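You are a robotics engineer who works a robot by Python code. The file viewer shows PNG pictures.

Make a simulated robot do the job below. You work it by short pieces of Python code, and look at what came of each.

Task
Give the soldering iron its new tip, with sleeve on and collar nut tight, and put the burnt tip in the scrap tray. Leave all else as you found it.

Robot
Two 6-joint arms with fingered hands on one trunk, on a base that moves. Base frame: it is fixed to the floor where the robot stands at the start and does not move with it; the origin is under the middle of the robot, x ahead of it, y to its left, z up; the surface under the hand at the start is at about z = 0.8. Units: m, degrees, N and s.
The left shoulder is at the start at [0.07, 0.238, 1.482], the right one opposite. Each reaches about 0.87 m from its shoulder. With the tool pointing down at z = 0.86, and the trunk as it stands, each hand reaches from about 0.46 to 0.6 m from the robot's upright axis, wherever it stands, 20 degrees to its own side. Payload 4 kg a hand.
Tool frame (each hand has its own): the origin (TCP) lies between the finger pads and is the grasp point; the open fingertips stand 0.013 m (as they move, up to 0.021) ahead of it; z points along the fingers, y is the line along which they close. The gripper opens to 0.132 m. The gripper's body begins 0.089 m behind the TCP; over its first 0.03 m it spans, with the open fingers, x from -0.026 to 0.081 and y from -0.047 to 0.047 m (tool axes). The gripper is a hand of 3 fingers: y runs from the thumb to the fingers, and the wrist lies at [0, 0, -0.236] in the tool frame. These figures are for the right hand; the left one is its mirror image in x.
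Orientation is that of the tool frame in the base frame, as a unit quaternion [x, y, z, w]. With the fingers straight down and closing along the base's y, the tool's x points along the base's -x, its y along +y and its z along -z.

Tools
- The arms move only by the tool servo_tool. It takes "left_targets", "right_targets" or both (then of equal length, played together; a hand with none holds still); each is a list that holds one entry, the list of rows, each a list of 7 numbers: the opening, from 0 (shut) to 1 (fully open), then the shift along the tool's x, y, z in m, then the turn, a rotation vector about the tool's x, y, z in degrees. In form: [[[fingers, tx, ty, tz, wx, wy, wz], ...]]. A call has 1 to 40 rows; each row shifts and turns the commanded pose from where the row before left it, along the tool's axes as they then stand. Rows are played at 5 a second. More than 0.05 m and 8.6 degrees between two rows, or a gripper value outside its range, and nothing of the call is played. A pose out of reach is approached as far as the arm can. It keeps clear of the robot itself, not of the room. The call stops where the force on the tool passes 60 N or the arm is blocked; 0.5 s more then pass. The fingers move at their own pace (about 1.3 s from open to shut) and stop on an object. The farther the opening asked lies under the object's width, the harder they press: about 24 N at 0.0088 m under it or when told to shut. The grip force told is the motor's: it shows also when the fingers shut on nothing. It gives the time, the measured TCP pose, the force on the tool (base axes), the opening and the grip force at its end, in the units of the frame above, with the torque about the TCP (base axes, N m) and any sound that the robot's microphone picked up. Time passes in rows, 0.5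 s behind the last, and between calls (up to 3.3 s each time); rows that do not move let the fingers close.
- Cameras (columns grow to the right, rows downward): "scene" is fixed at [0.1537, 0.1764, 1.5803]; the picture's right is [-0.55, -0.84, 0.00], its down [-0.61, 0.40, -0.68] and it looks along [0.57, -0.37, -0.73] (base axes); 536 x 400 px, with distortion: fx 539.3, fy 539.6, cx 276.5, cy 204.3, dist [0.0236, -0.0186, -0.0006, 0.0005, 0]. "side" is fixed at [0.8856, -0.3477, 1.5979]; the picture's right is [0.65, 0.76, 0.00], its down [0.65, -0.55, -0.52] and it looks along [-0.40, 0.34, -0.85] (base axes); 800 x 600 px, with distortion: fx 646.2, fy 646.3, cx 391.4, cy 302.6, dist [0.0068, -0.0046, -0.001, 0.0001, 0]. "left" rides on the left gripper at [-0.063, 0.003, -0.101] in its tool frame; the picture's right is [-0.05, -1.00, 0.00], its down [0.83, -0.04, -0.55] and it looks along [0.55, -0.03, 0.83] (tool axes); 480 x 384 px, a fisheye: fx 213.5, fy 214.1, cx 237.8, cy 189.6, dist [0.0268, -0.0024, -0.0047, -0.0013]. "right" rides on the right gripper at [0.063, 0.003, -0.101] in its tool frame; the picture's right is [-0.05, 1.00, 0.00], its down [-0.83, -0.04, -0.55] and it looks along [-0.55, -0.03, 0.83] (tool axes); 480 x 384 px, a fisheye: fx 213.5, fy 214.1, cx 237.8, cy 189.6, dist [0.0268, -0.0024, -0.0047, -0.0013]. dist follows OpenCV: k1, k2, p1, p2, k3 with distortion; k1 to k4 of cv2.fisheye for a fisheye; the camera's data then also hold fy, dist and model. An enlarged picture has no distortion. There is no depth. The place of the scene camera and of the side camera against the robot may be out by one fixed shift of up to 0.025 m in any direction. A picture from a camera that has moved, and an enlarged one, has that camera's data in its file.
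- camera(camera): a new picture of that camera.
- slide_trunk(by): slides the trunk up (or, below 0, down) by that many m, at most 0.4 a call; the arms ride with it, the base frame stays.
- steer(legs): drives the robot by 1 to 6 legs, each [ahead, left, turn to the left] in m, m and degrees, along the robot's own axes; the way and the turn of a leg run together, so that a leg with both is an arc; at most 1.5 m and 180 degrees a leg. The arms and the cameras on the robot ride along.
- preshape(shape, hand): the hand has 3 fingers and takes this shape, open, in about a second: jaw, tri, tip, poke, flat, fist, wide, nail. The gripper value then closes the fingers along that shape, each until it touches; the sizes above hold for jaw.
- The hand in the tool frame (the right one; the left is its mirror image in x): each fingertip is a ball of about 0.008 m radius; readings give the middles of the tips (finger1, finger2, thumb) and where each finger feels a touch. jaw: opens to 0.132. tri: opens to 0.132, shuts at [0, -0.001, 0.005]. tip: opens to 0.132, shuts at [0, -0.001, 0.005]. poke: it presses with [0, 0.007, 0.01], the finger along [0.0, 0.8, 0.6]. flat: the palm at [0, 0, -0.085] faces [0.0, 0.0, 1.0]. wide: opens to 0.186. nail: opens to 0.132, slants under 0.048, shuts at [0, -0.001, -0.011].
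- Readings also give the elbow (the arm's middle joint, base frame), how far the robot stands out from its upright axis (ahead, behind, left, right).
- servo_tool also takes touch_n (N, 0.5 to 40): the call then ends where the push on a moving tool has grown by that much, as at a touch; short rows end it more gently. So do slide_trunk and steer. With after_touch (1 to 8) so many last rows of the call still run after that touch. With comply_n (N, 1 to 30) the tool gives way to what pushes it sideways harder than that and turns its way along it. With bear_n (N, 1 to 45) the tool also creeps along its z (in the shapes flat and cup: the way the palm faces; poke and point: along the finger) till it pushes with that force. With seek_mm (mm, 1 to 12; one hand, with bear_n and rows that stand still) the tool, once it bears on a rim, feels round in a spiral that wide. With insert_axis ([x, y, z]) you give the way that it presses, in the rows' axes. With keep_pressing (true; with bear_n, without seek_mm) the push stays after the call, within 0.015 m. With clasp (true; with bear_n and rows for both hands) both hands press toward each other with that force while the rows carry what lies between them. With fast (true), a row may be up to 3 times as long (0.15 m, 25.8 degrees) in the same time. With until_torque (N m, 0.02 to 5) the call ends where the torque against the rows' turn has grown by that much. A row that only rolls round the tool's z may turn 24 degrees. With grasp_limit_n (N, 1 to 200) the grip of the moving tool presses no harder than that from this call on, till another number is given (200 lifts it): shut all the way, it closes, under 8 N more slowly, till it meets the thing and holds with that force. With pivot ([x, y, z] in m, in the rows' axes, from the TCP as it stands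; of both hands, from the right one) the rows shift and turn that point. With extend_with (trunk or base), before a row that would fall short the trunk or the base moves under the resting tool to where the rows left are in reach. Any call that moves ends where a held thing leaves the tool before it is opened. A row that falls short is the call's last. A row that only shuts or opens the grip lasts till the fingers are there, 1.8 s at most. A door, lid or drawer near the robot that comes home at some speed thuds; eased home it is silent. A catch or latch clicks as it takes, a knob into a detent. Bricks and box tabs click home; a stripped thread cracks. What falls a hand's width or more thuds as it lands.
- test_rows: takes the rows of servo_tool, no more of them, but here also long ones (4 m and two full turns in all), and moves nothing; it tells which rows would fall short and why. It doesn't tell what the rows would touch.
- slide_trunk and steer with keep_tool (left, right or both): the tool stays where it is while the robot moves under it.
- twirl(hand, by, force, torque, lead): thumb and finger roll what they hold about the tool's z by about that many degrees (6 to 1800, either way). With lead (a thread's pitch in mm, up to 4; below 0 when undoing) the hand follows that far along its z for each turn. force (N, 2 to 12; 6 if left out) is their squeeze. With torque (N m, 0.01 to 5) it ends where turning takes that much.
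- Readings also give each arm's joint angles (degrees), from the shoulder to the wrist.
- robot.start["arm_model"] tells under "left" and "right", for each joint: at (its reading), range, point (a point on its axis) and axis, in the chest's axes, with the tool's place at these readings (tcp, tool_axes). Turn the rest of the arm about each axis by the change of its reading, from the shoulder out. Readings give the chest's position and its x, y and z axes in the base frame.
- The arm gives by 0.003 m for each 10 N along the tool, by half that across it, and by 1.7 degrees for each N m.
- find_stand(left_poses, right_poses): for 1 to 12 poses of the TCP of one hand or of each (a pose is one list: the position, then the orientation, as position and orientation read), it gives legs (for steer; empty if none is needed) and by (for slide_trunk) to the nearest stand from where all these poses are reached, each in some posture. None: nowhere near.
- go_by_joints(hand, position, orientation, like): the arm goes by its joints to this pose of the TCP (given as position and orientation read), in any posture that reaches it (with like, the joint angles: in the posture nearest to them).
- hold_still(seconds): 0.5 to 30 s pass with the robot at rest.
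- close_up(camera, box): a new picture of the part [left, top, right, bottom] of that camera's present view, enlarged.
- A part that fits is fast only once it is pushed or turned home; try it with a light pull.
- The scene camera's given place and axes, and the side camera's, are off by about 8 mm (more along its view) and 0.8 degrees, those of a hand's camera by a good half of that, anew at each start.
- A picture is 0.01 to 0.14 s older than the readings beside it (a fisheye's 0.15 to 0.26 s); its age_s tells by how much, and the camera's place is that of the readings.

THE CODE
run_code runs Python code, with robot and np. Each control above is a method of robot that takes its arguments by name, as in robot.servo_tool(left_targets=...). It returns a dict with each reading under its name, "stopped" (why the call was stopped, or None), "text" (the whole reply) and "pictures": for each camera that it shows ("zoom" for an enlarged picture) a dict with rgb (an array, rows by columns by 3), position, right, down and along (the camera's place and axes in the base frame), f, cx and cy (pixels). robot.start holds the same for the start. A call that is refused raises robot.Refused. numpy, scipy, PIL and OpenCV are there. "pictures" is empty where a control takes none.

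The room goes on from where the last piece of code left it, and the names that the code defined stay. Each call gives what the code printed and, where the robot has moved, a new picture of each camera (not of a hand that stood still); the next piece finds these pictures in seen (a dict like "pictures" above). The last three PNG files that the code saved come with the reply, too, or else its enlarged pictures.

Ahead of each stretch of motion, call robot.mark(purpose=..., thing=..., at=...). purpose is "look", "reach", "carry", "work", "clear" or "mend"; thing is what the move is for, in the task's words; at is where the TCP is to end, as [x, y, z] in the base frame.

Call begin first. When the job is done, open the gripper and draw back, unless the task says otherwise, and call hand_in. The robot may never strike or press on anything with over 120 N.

Request:
begin()

```text
The code runs in /workdir/runs/start0.
clock: 0.0
left_position: [0.5998, 0.1837, 1.0251]
left_orientation: [0.0, 1.0, 0.0, -0.001]
left_wrist_force: [0.0, 0.2, 0.8]
left_wrist_torque: [-0.01, 0.02, 0.02]
left_width: 0.132
left_finger_force: 0.1
left_shape: jaw
left_fingertips: [[-0.0127, 0.074, 0.0044], [0.0117, 0.0736, 0.0057], [-0.0003, -0.0748, 0.0044]]
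left_joint angles: [35.7, -6.3, 0.0, 63.7, -5.2, -99.4, 92.8]
left_elbow: [0.278, 0.2033, 1.2412]
right_position: [0.5529, -0.2851, 1.0903]
right_orientation: [0.0, 1.0, 0.0, 0.002]
right_wrist_force: [-0.7, 0.5, 0.2]
right_wrist_torque: [0.04, 0.04, -0.02]
right_width: 0.1318
right_finger_force: 0.1
right_shape: jaw
right_fingertips: [[0.0118, 0.0739, 0.0051], [-0.0117, 0.0737, 0.0048], [0.0, -0.0747, 0.0039]]
right_joint angles: [29.2, 7.4, 0.0, 86.6, 7.2, -115.5, -90.5]
right_elbow: [0.2487, -0.2771, 1.2189]
trunk travel left (down, up): [-0.927, 0.013]
robot x, y, heading: [0.0023, -0.0017, -0.0]
stands out: [0.687, 0.235, 0.298, 0.371]
chest position: [0.0043, -0.0006, 1.4814]
chest axes: [[1.0, 0.0, -0.0031], [0.0, 1.0, 0.0003], [0.0031, -0.0003, 1.0]]
at 0 s; pictures: scene, right, left, side
```

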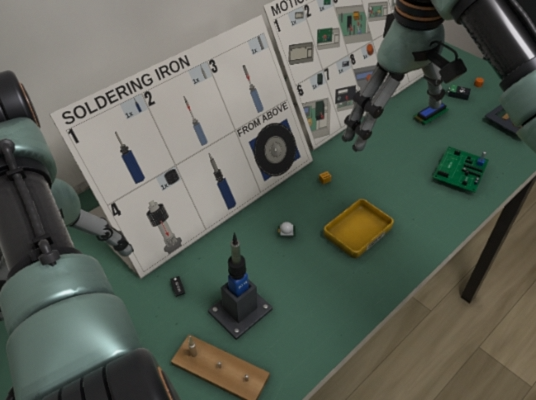

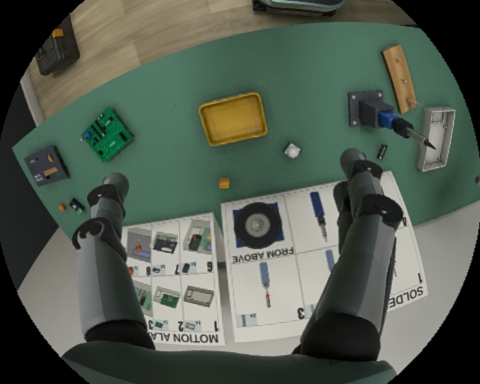

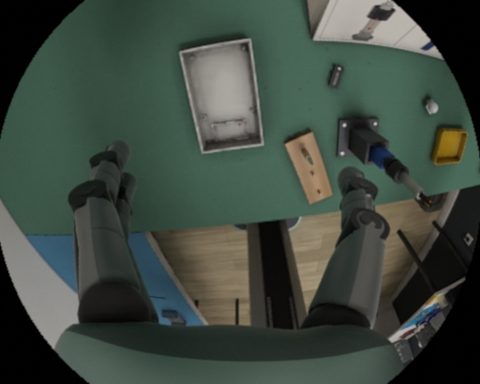

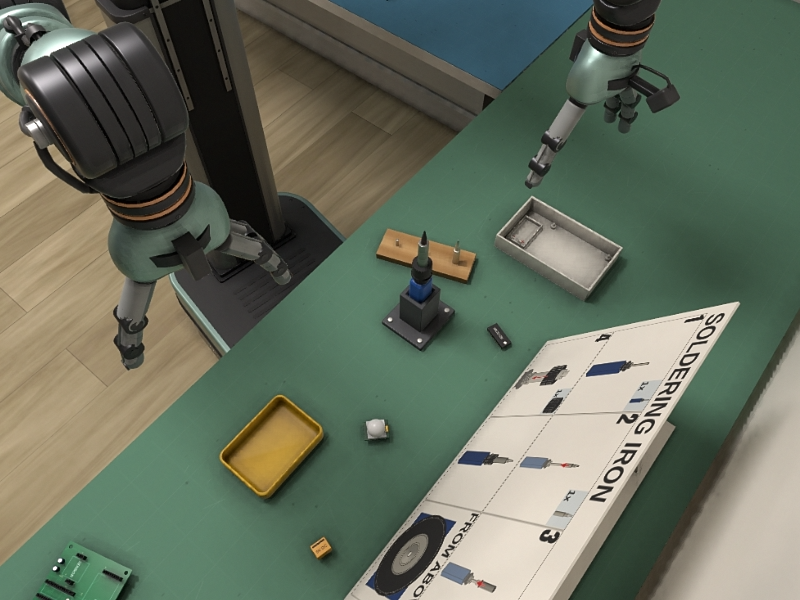

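```python
from PIL import Image
import json
print(robot.start.keys())
for k,v in robot.start['pictures'].items():
    print(k,{a:(b if a!='rgb' else b.shape) for a,b in v.items()})
def cu(cam,box,name):
    r=robot.close_up(camera=cam,box=box)
    p=r['pictures']['zoom']
    Image.fromarray(p['rgb']).save(name+'.png')
    return p
z1=cu('scene',[50,10,320,280],'z1')
z2=cu('side',[360,210,500,360],'z2')
z3=cu('scene',[160,220,300,400],'z3')
print({a:(b if a!='rgb' else b.shape) for a,b in z2.items()})
```

```text
dict_keys(['stopped', 'text', 'clock', 'left_position', 'left_orientation', 'left_wrist_force', 'left_wrist_torque', 'left_width', 'left_finger_force', 'left_shape', 'left_fingertips', 'left_joint angles', 'left_elbow', 'right_position', 'right_orientation', 'right_wrist_force', 'right_wrist_torque', 'right_width', 'right_finger_force', 'right_shape', 'right_fingertips', 'right_joint angles', 'right_elbow', 'trunk travel left (down, up)', 'robot x, y, heading', 'stands out', 'chest position', 'chest axes', 'pictures', 'arm_model'])
scene {'position': array([0.1537, 0.1764, 1.5803]), 'right': array([-0.55  , -0.8351,  0.    ]), 'down': array([-0.6135,  0.4041, -0.6785]), 'along': array([ 0.5666, -0.3732, -0.7346]), 'f': 539.3, 'cx': 276.5, 'cy': 204.3, 'fy': 539.6, 'dist': array([ 0.0236, -0.0186, -0.0006,  0.0005,  0.    ]), 'model': 'radial', 'age_s': 0.025, 'rgb': (400, 536, 3)}
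right {'position': array([ 0.49  , -0.282 ,  1.1922]), 'right': array([0.0531, 0.9986, 0.0016]), 'down': array([ 0.8295, -0.045 ,  0.5567]), 'along': array([ 0.556 , -0.0282, -0.8307]), 'f': 213.5, 'cx': 237.8, 'cy': 189.6, 'fy': 214.1, 'dist': array([ 0.0268, -0.0024, -0.0047, -0.0013]), 'model': 'fisheye', 'age_s': 0.219, 'rgb': (384, 480, 3)}
left {'position': array([0.6617, 0.1864, 1.1238]), 'right': array([ 5.190e-02, -9.987e-01, -8.000e-04]), 'down': array([-0.8292, -0.0436,  0.5573]), 'along': array([-0.5566, -0.0282, -0.8303]), 'f': 213.5, 'cx': 237.8, 'cy': 189.6, 'fy': 214.1, 'dist': array([ 0.0268, -0.0024, -0.0047, -0.0013]), 'model': 'fisheye', 'age_s': 0.19, 'rgb': (384, 480, 3)}
side {'position': array([ 0.8856, -0.3477,  1.5979]), 'right': array([0.6464, 0.763 , 0.    ]), 'down': array([ 0.6509, -0.5515, -0.5217]), 'along': array([-0.398 ,  0.3372, -0.8532]), 'f': 646.2, 'cx': 391.4, 'cy': 302.6, 'fy': 646.3, 'dist': array([ 0.0068, -0.0046, -0.001 ,  0.0001,  0.    ]), 'model': 'radial', 'age_s': 0.05, 'rgb': (600, 800, 3)}
{'position': array([ 0.8856, -0.3477,  1.5979]), 'right': array([0.6464, 0.763 , 0.    ]), 'down': array([ 0.6509, -0.5515, -0.5217]), 'along': array([-0.398 ,  0.3372, -0.8532]), 'f': 2593.4, 'cx': 244.9, 'cy': 371.3, 'age_s': 0.05, 'rgb': (602, 800, 3)}
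at 0 s; pictures: z1.png, z2.png, z3.png
```

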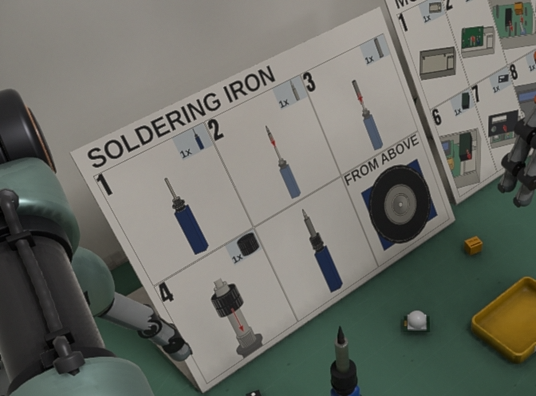

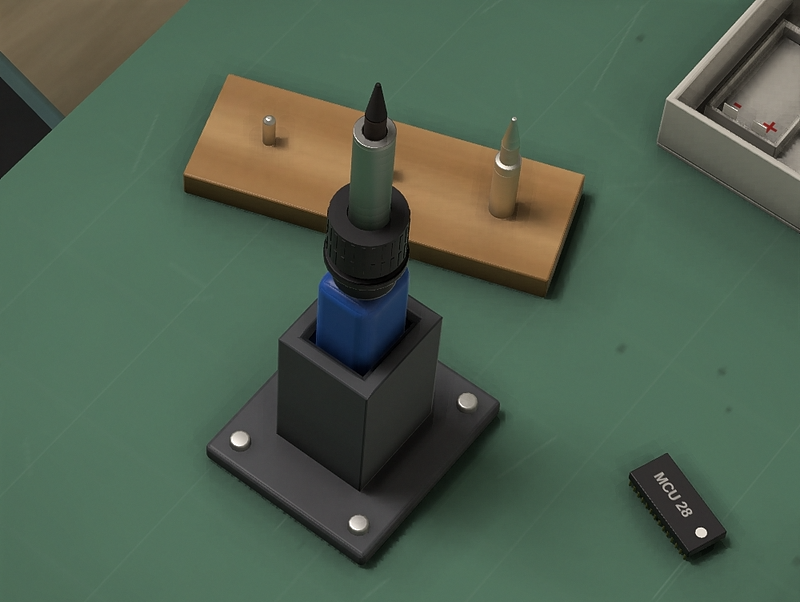

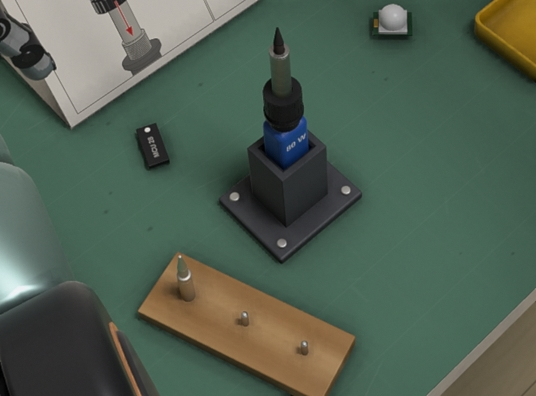

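```python
a=cu('scene',[95,85,225,195],'z1')
b=cu('scene',[190,45,300,155],'z2')
c=cu('scene',[110,155,245,275],'z3')
```

```text
at 0 s; pictures: z1.png, z2.png, z3.png
```

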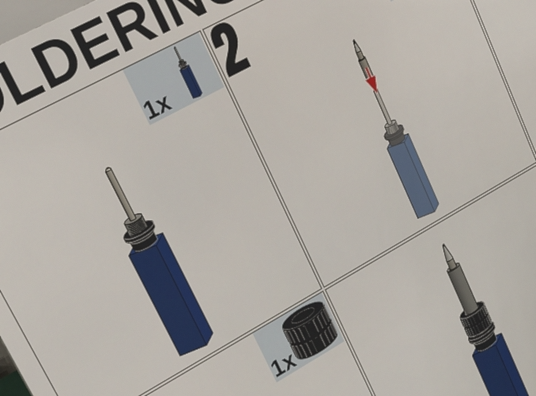

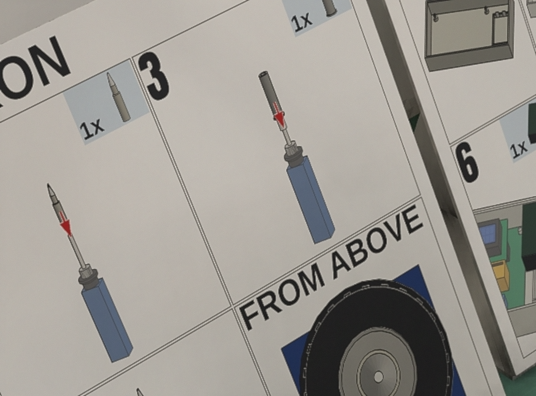

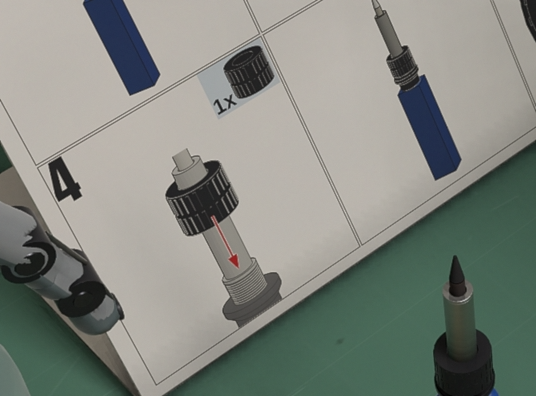

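```python
a=cu('side',[500,330,680,440],'z1')
b=cu('side',[440,420,600,540],'z2')
c=cu('side',[350,480,530,600],'z3')
```

```text
at 0 s; pictures: z1.png, z2.png, z3.png
```

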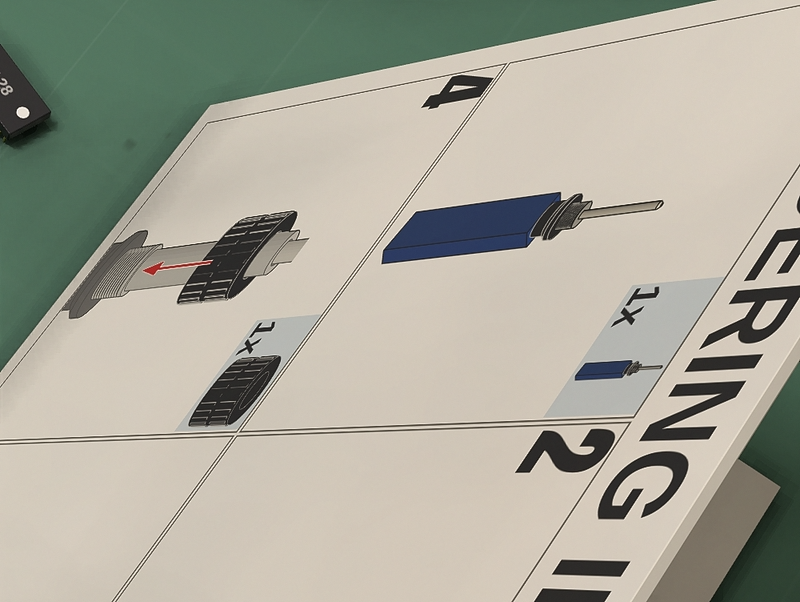

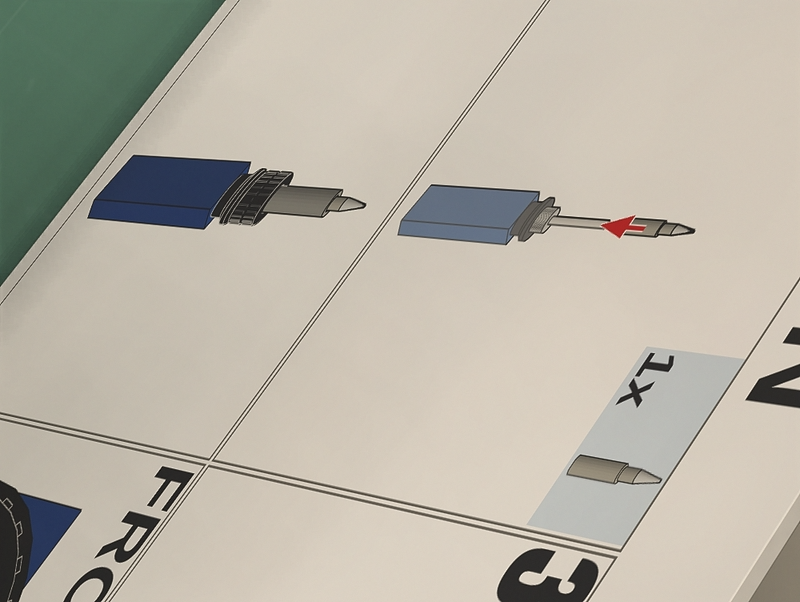

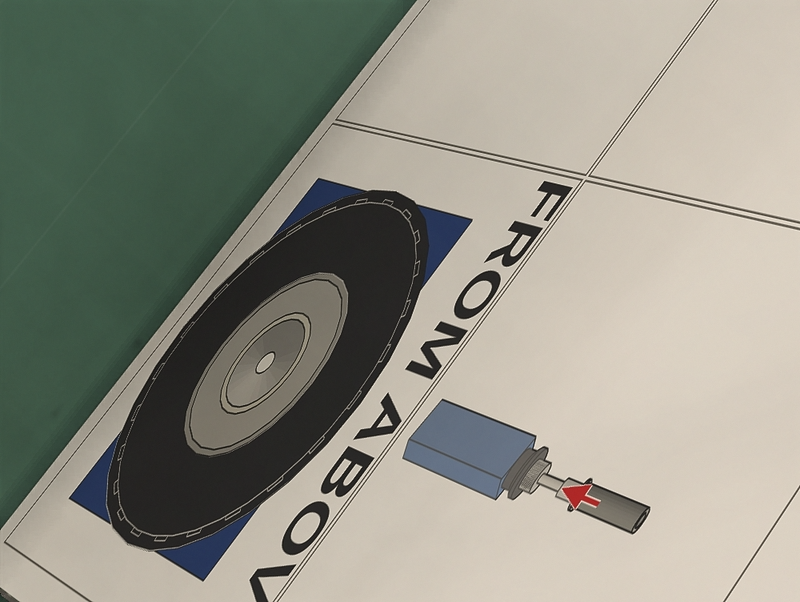

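```python
S1=cu('side',[380,222,470,312],'z1')
C1=cu('scene',[195,225,275,305],'z2')
R1=cu('right',[340,70,450,170],'z3')
for p in (S1,C1,R1): print({a:(b if a!='rgb' else b.shape) for a,b in p.items()})
```

```text
{'position': array([ 0.8856, -0.3477,  1.5979]), 'right': array([0.6464, 0.763 , 0.    ]), 'down': array([ 0.6509, -0.5515, -0.5217]), 'along': array([-0.398 ,  0.3372, -0.8532]), 'f': 4323.9, 'cx': 174.9, 'cy': 538.6, 'age_s': 0.05, 'rgb': (602, 800, 3)}
{'position': array([0.1537, 0.1764, 1.5803]), 'right': array([-0.55  , -0.8351,  0.    ]), 'down': array([-0.6135,  0.4041, -0.6785]), 'along': array([ 0.5666, -0.3732, -0.7346]), 'f': 2669.4, 'cx': 473.3, 'cy': -102.4, 'age_s': 0.025, 'rgb': (396, 536, 3)}
{'position': array([ 0.49  , -0.282 ,  1.1922]), 'right': array([0.0531, 0.9986, 0.0016]), 'down': array([ 0.8295, -0.045 ,  0.5567]), 'along': array([ 0.556 , -0.0282, -0.8307]), 'f': 234.7, 'cx': -23.4, 'cy': 503.0, 'age_s': 0.219, 'rgb': (480, 480, 3)}
at 0 s; pictures: z1.png, z2.png, z3.png
```

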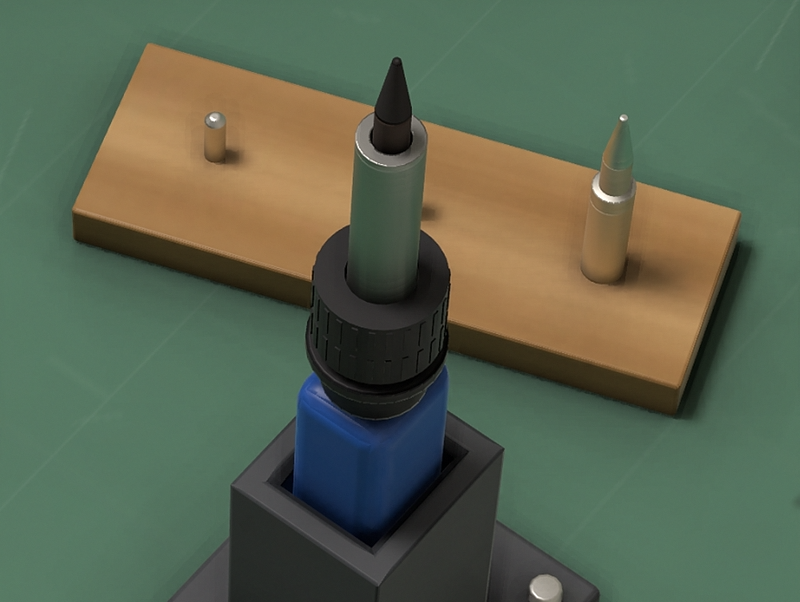

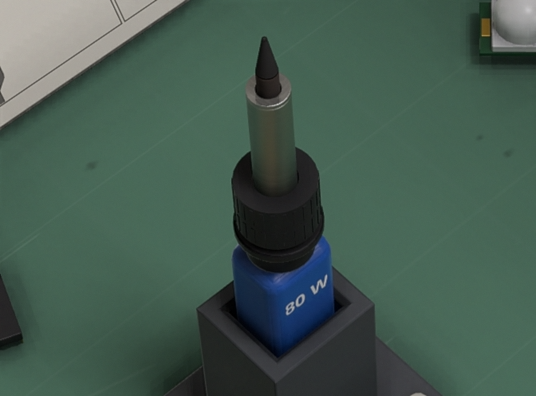

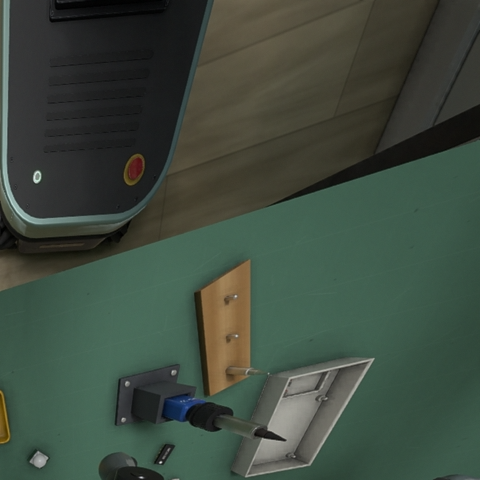

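```python
L1=cu('left',[335,110,445,215],'z1')
L2=cu('left',[275,125,345,210],'z2')
T1=cu('side',[210,385,340,505],'z3')
for p in (L1,L2,T1): print({a:(b if a!='rgb' else b.shape) for a,b in p.items()})
```

```text
{'position': array([0.6617, 0.1864, 1.1238]), 'right': array([ 5.190e-02, -9.987e-01, -8.000e-04]), 'down': array([-0.8292, -0.0436,  0.5573]), 'along': array([-0.5566, -0.0282, -0.8303]), 'f': 464.7, 'cx': -227.4, 'cy': 335.0, 'age_s': 0.19, 'rgb': (480, 480, 3)}
{'position': array([0.6617, 0.1864, 1.1238]), 'right': array([ 5.190e-02, -9.987e-01, -8.000e-04]), 'down': array([-0.8292, -0.0436,  0.5573]), 'along': array([-0.5566, -0.0282, -0.8303]), 'f': 1085.9, 'cx': -161.6, 'cy': 367.3, 'age_s': 0.19, 'rgb': (480, 480, 3)}
{'position': array([ 0.8856, -0.3477,  1.5979]), 'right': array([0.6464, 0.763 , 0.    ]), 'down': array([ 0.6509, -0.5515, -0.5217]), 'along': array([-0.398 ,  0.3372, -0.8532]), 'f': 3237.8, 'cx': 983.1, 'cy': -412.9, 'age_s': 0.05, 'rgb': (602, 800, 3)}
at 0 s; pictures: z1.png, z2.png, z3.png
```

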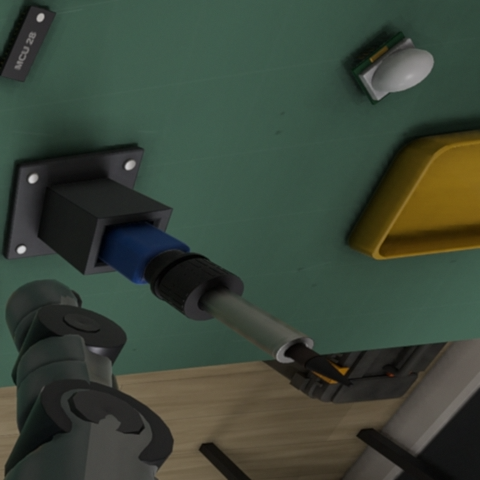

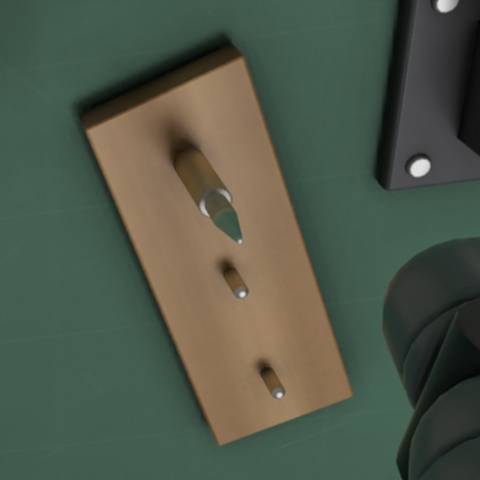

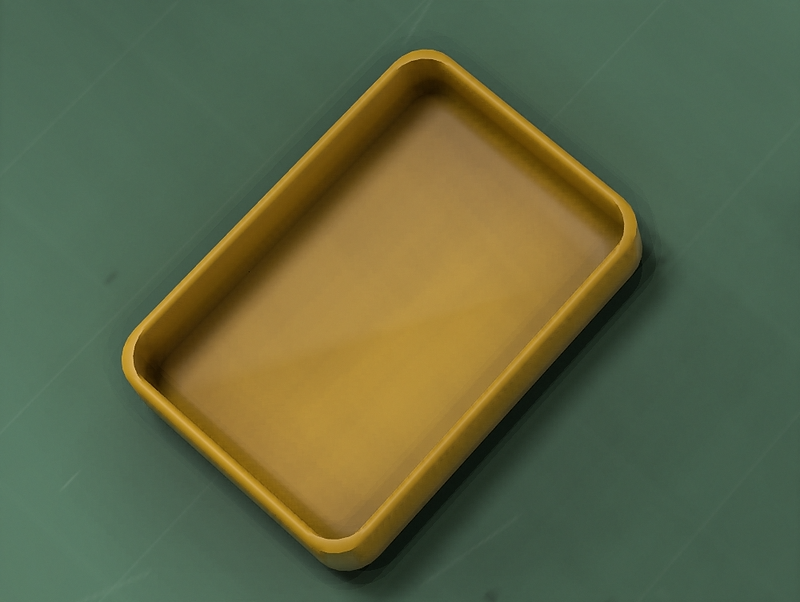

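```python
def ray(p,u,v):
    d=p['along']+p['right']*(u-p['cx'])/p['f']+p['down']*(v-p['cy'])/p['f']
    return np.array(p['position']),d/np.linalg.norm(d)
def proj(p,X):
    d=np.array(X)-p['position']
    z=d@p['along']
    return np.array([p['cx']+p['f']*(d@p['right'])/z,p['cy']+p['f']*(d@p['down'])/z])
def tri(obs):
    A=np.zeros((3,3));b=np.zeros(3)
    rs=[ray(*o) for o in obs]
    for o,d in rs:
        M=np.eye(3)-np.outer(d,d);A+=M;b+=M@o
    X=np.linalg.solve(A,b)
    return X,[round(float(np.linalg.norm(np.cross(X-o,d)))*1000,1) for o,d in rs]
def onz(p,u,v,z):
    o,d=ray(p,u,v);return o+d*(z-o[2])/d[2]
np.set_printoptions(precision=4,suppress=True,linewidth=150)
print(tri([(S1,397,58),(C1,265,37),(L1,351,384),(R1,286,440)]))
print(tri([(S1,624,117),(z3,180,254),(L2,240,241)]))
print(tri([(S1,215,117),(z3,305,343),(L2,279,394),(R1,237,297)]))
print(tri([(z2,701,532),(z3,147,129),(L1,40,17)]))
R2=cu('right',[345,85,440,160],'z1')
R3=cu('right',[380,42,428,116],'z2')
C2=cu('scene',[170,322,272,400],'z3')
for p in (R2,R3,C2): print({a:(b if a!='rgb' else b.shape) for a,b in p.items()})
print(robot.start['arm_model'])
```

```text
(array([ 0.569 , -0.0278,  1.007 ]), [7.8, 13.4, 11.2, 4.9])
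(array([0.5402, 0.0723, 0.8839]), [5.5, 6.7, 8.3])
(array([0.4613, 0.0257, 0.8369]), [7.1, 7.6, 7.6, 5.0])
(array([0.6755, 0.0364, 0.8283]), [4.4, 9.4, 10.1])
{'position': array([ 0.49  , -0.282 ,  1.1922]), 'right': array([0.0531, 0.9986, 0.0016]), 'down': array([ 0.8295, -0.045 ,  0.5567]), 'along': array([ 0.556 , -0.0282, -0.8307]), 'f': 485.7, 'cx': -266.6, 'cy': 469.1, 'age_s': 0.219, 'rgb': (480, 480, 3)}
{'position': array([ 0.49  , -0.282 ,  1.1922]), 'right': array([0.0531, 0.9986, 0.0016]), 'down': array([ 0.8295, -0.045 ,  0.5567]), 'along': array([ 0.556 , -0.0282, -0.8307]), 'f': 596.4, 'cx': -473.6, 'cy': 729.6, 'age_s': 0.219, 'rgb': (480, 480, 3)}
{'position': array([0.1537, 0.1764, 1.5803]), 'right': array([-0.55  , -0.8351,  0.    ]), 'down': array([-0.6135,  0.4041, -0.6785]), 'along': array([ 0.5666, -0.3732, -0.7346]), 'f': 2745.7, 'cx': 550.2, 'cy': -598.2, 'age_s': 0.025, 'rgb': (396, 536, 3)}
{'left': {'at': [35.67, -6.32, 0.0, 63.71, -5.21, -99.39, 92.83], 'range': [[-66.0, 170.0], [-23.0, 147.0], [0.0, 0.0], [2.0, 144.0], [-164.0, 164.0], [-115.0, 115.0], [-172.0, 172.0]], 'point': [[0.0654, 0.1684, 0.0006], [0.0654, 0.2382, 0.0006], [0.1213, 0.2275, -0.0769], [0.2762, 0.2028, -0.2401], [0.3804, 0.1949, -0.2525], [0.5916, 0.1844, -0.2164], [0.5919, 0.1844, -0.2714]], 'axis': [[0.0, -1.0, 0.0003], [0.8106, 0.0002, 0.5856], [0.0, 0.0, 0.0], [-0.0645, -0.9939, 0.0896], [-0.9845, 0.0487, -0.1683], [-0.0494, -0.9988, 0.0], [-0.0051, 0.0003, 1.0]], 'slides': [False, False, False, False, False, False, False], 'tcp': [0.5929, 0.1844, -0.4528], 'tool_axes': [[-1.0, 0.0, -0.0051], [0.0, 1.0, -0.0003], [0.0051, -0.0003, -1.0]]}, 'right': {'at': [29.16, 7.39, 0.0, 86.55, 7.18, -115.49, -90.49], 'range': [[-66.0, 170.0], [-23.0, 147.0], [0.0, 0.0], [2.0, 144.0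], [-164.0, 164.0], [-115.0, 115.0], [-172.0, 172.0]], 'point': [[0.0654, -0.1674, 0.0007], [0.0654, -0.2372, 0.0007], [0.1121, -0.2496, -0.0824], [0.2472, -0.2785, -0.2617], [0.3509, -0.2831, -0.2443], [0.5439, -0.2847, -0.1505], [0.5443, -0.2847, -0.2055]], 'axis': [[0.0, -1.0, 0.0003], [-0.8717, -0.0002, -0.49], [0.0, 0.0, 0.0], [-0.063, -0.9917, 0.1124], [0.8994, -0.0076, 0.4372], [-0.0084, -1.0, 0.0], [0.0075, -0.0001, -1.0]], 'slides': [False, False, False, False, False, False, False], 'tcp': [0.5456, -0.2847, -0.3868], 'tool_axes': [[-1.0, -0.0002, -0.0075], [-0.0001, 1.0, -0.0001], [0.0075, -0.0001, -1.0]]}}
at 0 s; pictures: z1.png, z2.png, z3.png
```

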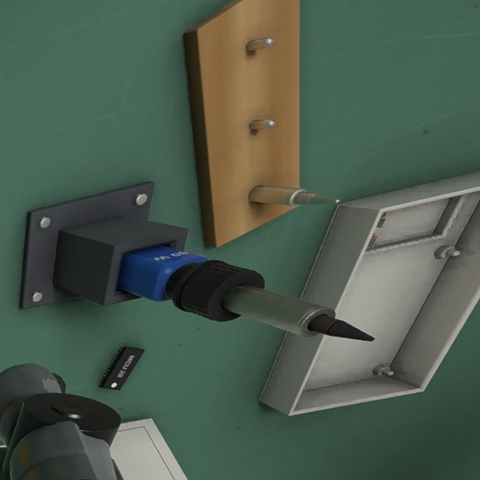

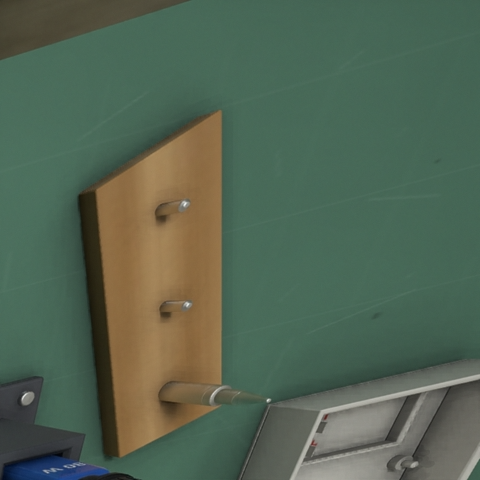

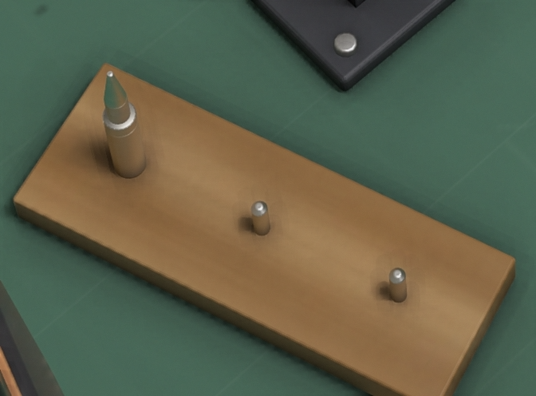

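```python
from scipy.spatial.transform import Rotation as Rot
from PIL import ImageDraw
st=robot.start
def tips(r,h):
    R=Rot.from_quat(r[h+'_orientation']);return np.array(r[h+'_position'])+R.apply(np.array(r[h+'_fingertips']))
def show(p,name,pts=(),scale=1,rad=None):
    im=Image.fromarray(p['rgb'])
    if scale!=1: im=im.resize((int(im.width*scale),int(im.height*scale)),Image.LANCZOS)
    d=ImageDraw.Draw(im)
    for X in pts:
        u,v=(proj(p,X)+0.5)*scale-0.5
        d.line([u-4,v,u+4,v],fill=(255,0,0));d.line([u,v-4,u,v+4],fill=(255,0,0))
        if rad:
            rr=rad*p['f']*scale/((np.array(X)-p['position'])@p['along'])
            d.ellipse([u-rr,v-rr,u+rr,v+rr],outline=(255,255,0))
    im.save(name+'.png')
TL=tips(st,'left');TR=tips(st,'right');print(TL,TR)
F1=cu('side',[100,240,310,390],'z1');show(F1,'z1',TR,rad=.008)
F2=cu('side',[510,90,660,200],'z2');show(F2,'z2',TL,rad=.008)
F3=cu('scene',[330,70,470,170],'z3');show(F3,'z3',TR,1.5,rad=.008)
```

```text
[[0.6125 0.2577 1.0207]
 [0.5881 0.2573 1.0194]
 [0.6001 0.1089 1.0207]] [[ 0.5411 -0.2112  1.0852]
 [ 0.5646 -0.2114  1.0855]
 [ 0.5529 -0.3598  1.0864]]
at 0 s; pictures: z1.png, z2.png, z3.png
```

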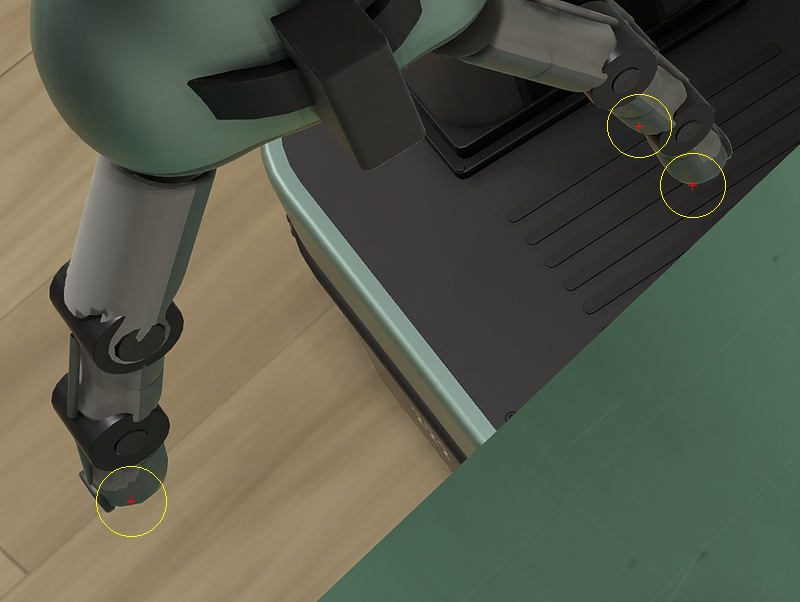

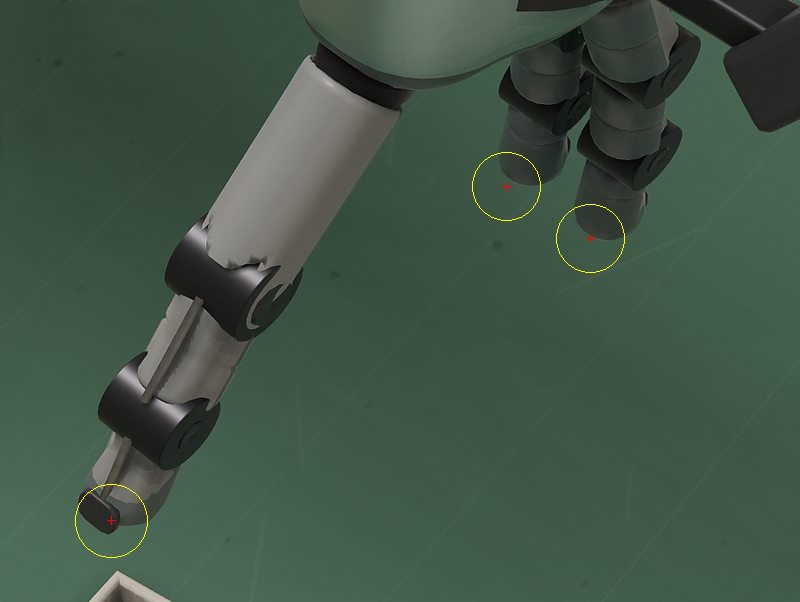

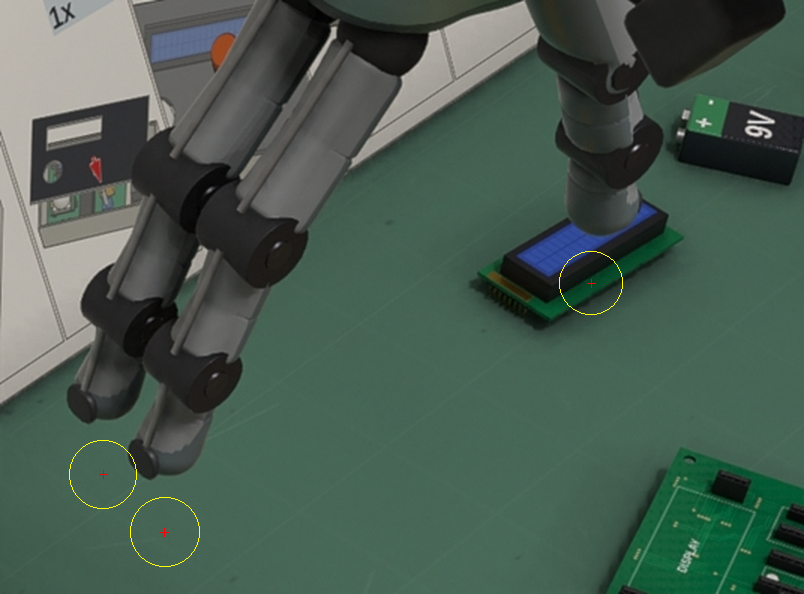

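```python
F4=cu('right',[325,135,385,195],'z1');show(F4,'z1',TR,1.5,rad=.008)
F5=cu('right',[85,160,145,220],'z2');show(F5,'z2',TR,1.5,rad=.008)
F6=cu('scene',[85,210,155,270],'z3');show(F6,'z3',TL,1.5,rad=.008)
```

```text
at 0 s; pictures: z1.png, z2.png, z3.png
```

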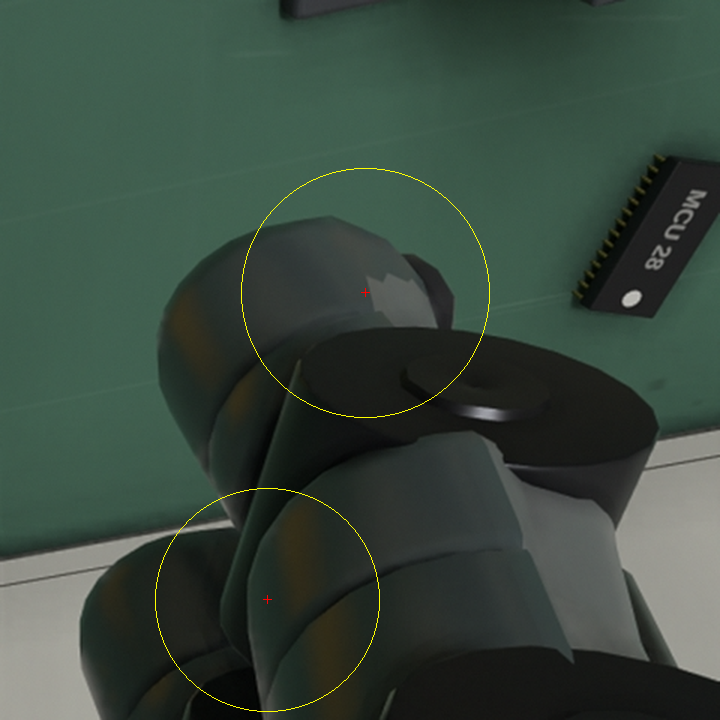

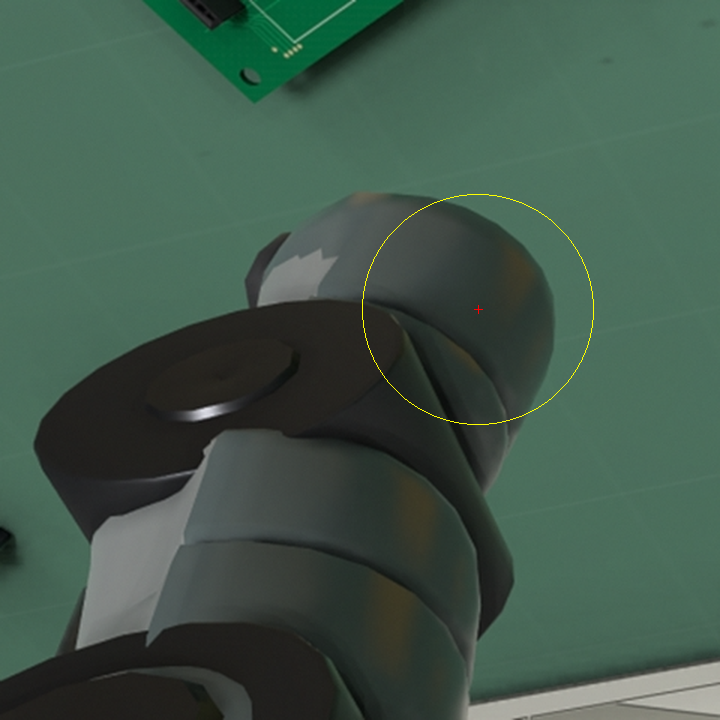

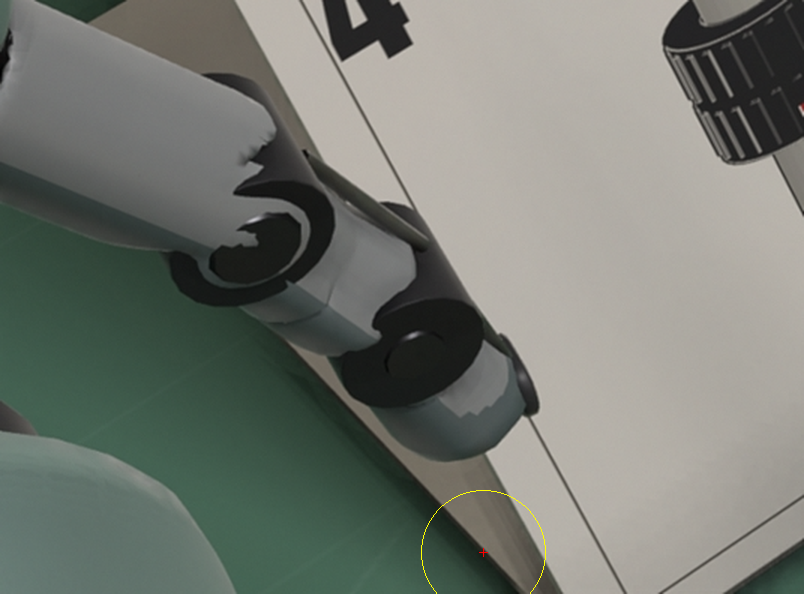

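```python
from scipy.optimize import least_squares
CAMS=['scene','side','right','left']
def camR(p): return np.stack([p['right'],p['down'],p['along']],1)
def corr(p,c,par):
    # par: 3 shift (camera axes), 3 rot (camera axes)
    R=camR(p);U,_,Vt=np.linalg.svd(R);R=U@Vt
    q=dict(p);q['position']=np.array(p['position'])+R@par[c][:3]
    R2=R@Rot.from_rotvec(par[c][3:]).as_matrix()
    q['right'],q['down'],q['along']=R2[:,0],R2[:,1],R2[:,2]
    return q
OBS=[] # (name,cam,pic,u,v,sigma_px)
def add(n,*obs,s=1.5):
    for c,p,u,v in obs: OBS.append((n,c,p,u,v,s))
add('apex',('side',S1,397,58),('scene',C1,265,37),('left',L1,351,384),('right',R2,375,339))
add('newapex',('side',S1,624,117),('scene',C2,110,73),('left',L2,240,241),('right',R3,268,401))
add('peg3',('side',S1,215,118),('scene',C2,398,273),('left',L2,279,394),('right',R3,186,205))
add('peg2',('scene',C2,260,206),('left',L2,242,293),('right',R3,188,305))
add('mcu',('side',z2,701,532),('scene',z3,147.5,129.5),('left',L1,40,17),('right',F4,631/1.5,298/1.5))
add('sA',('side',z2,240,438),('scene',z3,346,189),('right',R2,45,222))   # near robot, right
add('sB',('side',z2,358,522),('left',L1,130,165),('right',R2,37,297))   # far, right
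add('sC',('side',z2,467,401),('scene',z3,235,196),('left',L1,33,178))   # far left
add('sD',('scene',C2,345,43),('left',L2,420,166),('right',R3,26,398))  # near left
add('b1',('side',S1,149,43),('left',L2,220,444),('right',R3,220,111),s=2.5)
add('b2',('side',S1,73,210),('scene',C2,515,260),('left',L2,353,396),('right',R3,95,191),s=2.5)
add('b3',('side',S1,680,388),('scene',C2,106,64),('left',L2,243,57),('right',R3,119,457),s=2.5)
add('b4',('side',S1,741,211),('scene',C2,13,201),('left',L2,87,130),s=2.5)
KN={'Rf1':TR[0],'Rf2':TR[1],'Rt':TR[2],'Lf1':TL[0],'Lf2':TL[1],'Lt':TL[2]}
add('Rt',('side',F1,130,472),('scene',F3,601/1.5,201/1.5),s=7)
add('Rf2',('side',F1,697,153),('scene',F3,106/1.5,387/1.5),s=7)
add('Rf1',('scene',F3,169/1.5,442/1.5),s=7)
add('Lf1',('side',F2,609,205),s=7);add('Lf2',('side',F2,533,152),s=7);add('Lt',('side',F2,130,492),s=7)
add('Lt',('scene',F6,462/1.5,400/1.5),s=12)
add('Rf1',('right',F4,305/1.5,335/1.5),s=25);add('Rt',('right',F5,405/1.5,315/1.5),s=25)
def bundle(verbose=True,extra=None):
    names=sorted({o[0] for o in OBS if o[0] not in KN})
    X0=[tri([(o[2],o[3],o[4]) for o in OBS if o[0]==n])[0] for n in names]
    x0=np.concatenate([np.zeros(27),np.ravel(X0)])
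    def unpack(x):
        par={c:x[6*i:6*i+6] for i,c in enumerate(CAMS)}
        P=dict(KN);P.update({n:x[27+3*i:30+3*i] for i,n in enumerate(names)})
        return par,x[24:27],P
    def res(x):
        par,sh,P=unpack(x);r=[]
        for n,c,p,u,v,s in OBS: r+=list((proj(corr(p,c,par),P[n])-[u,v])/s)
        for c in CAMS:
            if c in('scene','side'):
                R=camR(st['pictures'][c]);r+=list((par[c][:3]-R.T@sh)/np.array([.005,.005,.008]))+list(par[c][3:]/np.radians(.5))
            else: r+=list(par[c][:3]/np.array([.003,.003,.004]))+list(par[c][3:]/np.radians(.3))
        r+=list(sh/.012)
        zs=np.array([P[k][2] for k in('sA','sB','sC','sD')]);r+=list((zs-zs.mean())/.0003)
        zs=np.array([P[k][2] for k in('b1','b2','b3','b4')]);r+=list((zs-zs.mean())/.0003)
        r.append((P['peg2'][2]-P['peg3'][2])/.0003)
        if extra: r+=extra(P)
        return np.array(r)
    sol=least_squares(res,x0,x_scale=.001)
    par,sh,P=unpack(sol.x)
    cov=np.linalg.inv(sol.jac.T@sol.jac);sd=np.sqrt(np.diag(cov))
    if verbose:
        print('cost',sol.cost,'n',len(sol.fun)-len(x0),'shift',sh)
        for c in CAMS: print(c,par[c][:3]*1000,np.degrees(par[c][3:]))
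        for i,n in enumerate(names): print(n,P[n],sd[27+3*i:30+3*i]*1000)
        for i,o in enumerate(OBS):
            e=sol.fun[2*i:2*i+2]
            if np.abs(e).max()>1.5: print('  resid',o[0],o[1],e*o[5])
    return par,P
par,P=bundle()
```

```text
cost 13.591072074177843 n 82 shift [-0.0014  0.0017 -0.0139]
scene [-1.8674 15.8944 11.0917] [-0.3152  0.2515 -0.3457]
side [-0.291   6.9201  5.8278] [-0.0086 -0.1119 -0.2361]
right [ 3.341  -2.6586  0.0923] [-0.0677  0.146  -0.4283]
left [ 0.69    3.7395 -7.3135] [-0.1204 -0.2272  0.2374]
apex [ 0.5638 -0.028   1.0023] [0.7592 0.804  1.1293]
b1 [0.4213 0.0345 0.8148] [1.4343 1.1185 1.9515]
b2 [ 0.4458 -0.0078  0.8148] [1.29   0.9889 1.9352]
b3 [0.5655 0.0623 0.8147] [1.1037 1.0778 1.9332]
b4 [0.5405 0.1047 0.8148] [1.1675 1.1799 1.9439]
mcu [0.6718 0.0339 0.8109] [1.0609 1.057  1.9512]
newapex [0.5319 0.0711 0.8689] [1.0146 0.997  1.6558]
peg2 [0.4932 0.0483 0.8288] [1.154  1.0146 1.8391]
peg3 [0.4546 0.0257 0.8288] [1.2042 0.9669 1.8399]
sA [ 0.5441 -0.0633  0.8132] [1.1411 0.9368 1.8719]
sB [ 0.595  -0.0537  0.8132] [1.084  0.9426 1.8654]
sC [0.5835 0.007  0.8132] [1.1081 1.0157 1.8715]
sD [ 0.5328 -0.0025  0.8132] [1.1113 0.9429 1.8679]
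at 0 s; pictures: none, as the robot has not moved
```

```python
def circ(p,name,cs,scale=1,crop=None):
    im=Image.fromarray(p['rgb'])
    im=im.resize((int(im.width*scale),int(im.height*scale)),Image.LANCZOS)
    d=ImageDraw.Draw(im)
    for (x,y,z,r) in cs:
        for t in np.linspace(0,2*np.pi,36,endpoint=False):
            u,v=(proj(p,[x+r*np.cos(t),y+r*np.sin(t),z])+.5)*scale-.5
            d.rectangle([u-.5,v-.5,u+.5,v+.5],fill=(255,0,0))
    if crop: im=im.crop([int(c*scale) for c in crop])
    im.save(name+'.png')
S1c=corr(S1,'side',par);C1c=corr(C1,'scene',par);L1c=corr(L1,'left',par);R2c=corr(R2,'right',par)
def zat(p,xy,u,v):
    o,d=ray(p,u,v);t=((np.array(xy)-o[:2])@d[:2])/(d[:2]@d[:2]);X=o+t*d;return X[2],t/p['f']*(d@p['along'])
ax=P['apex'][:2]
for n,(u,v) in dict(sleevetop=(391,139),nuttop=(382,277),conebase=(393,107)).items(): print(n,zat(S1c,ax,u,v))
nx=P['newapex'][:2]
for n,(u,v) in dict(shoulder=(613,193),base=(604,266),cone=(617,160)).items(): print(n,zat(S1c,nx,u,v))
ix,iy=ax
cs=[(ix,iy,.981,.0061),(ix,iy,.9385,.0122),(ix,iy,.9205,.0122),(*nx,.8148,.0045),(*nx,.842,.0045)]
circ(S1c,'z1',cs,2,[280,30,680,440]);circ(R2c,'z2',cs,3,[150,150,400,370]);circ(C1c,'z3',cs,2.5,[180,20,380,320])
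```

```text
sleevetop (np.float64(0.979371364203096), np.float64(0.00017523313162069902))
nuttop (np.float64(0.9372001984897589), np.float64(0.0001835530478948377))
conebase (np.float64(0.9886082005219138), np.float64(0.00017341095099822107))
shoulder (np.float64(0.8420963499719544), np.float64(0.00021295467888603165))
base (np.float64(0.8151679458337265), np.float64(0.0002182606759373026))
cone (np.float64(0.853841376124979), np.float64(0.00021064069876134734))
at 0 s; pictures: z1.png, z2.png, z3.png
```

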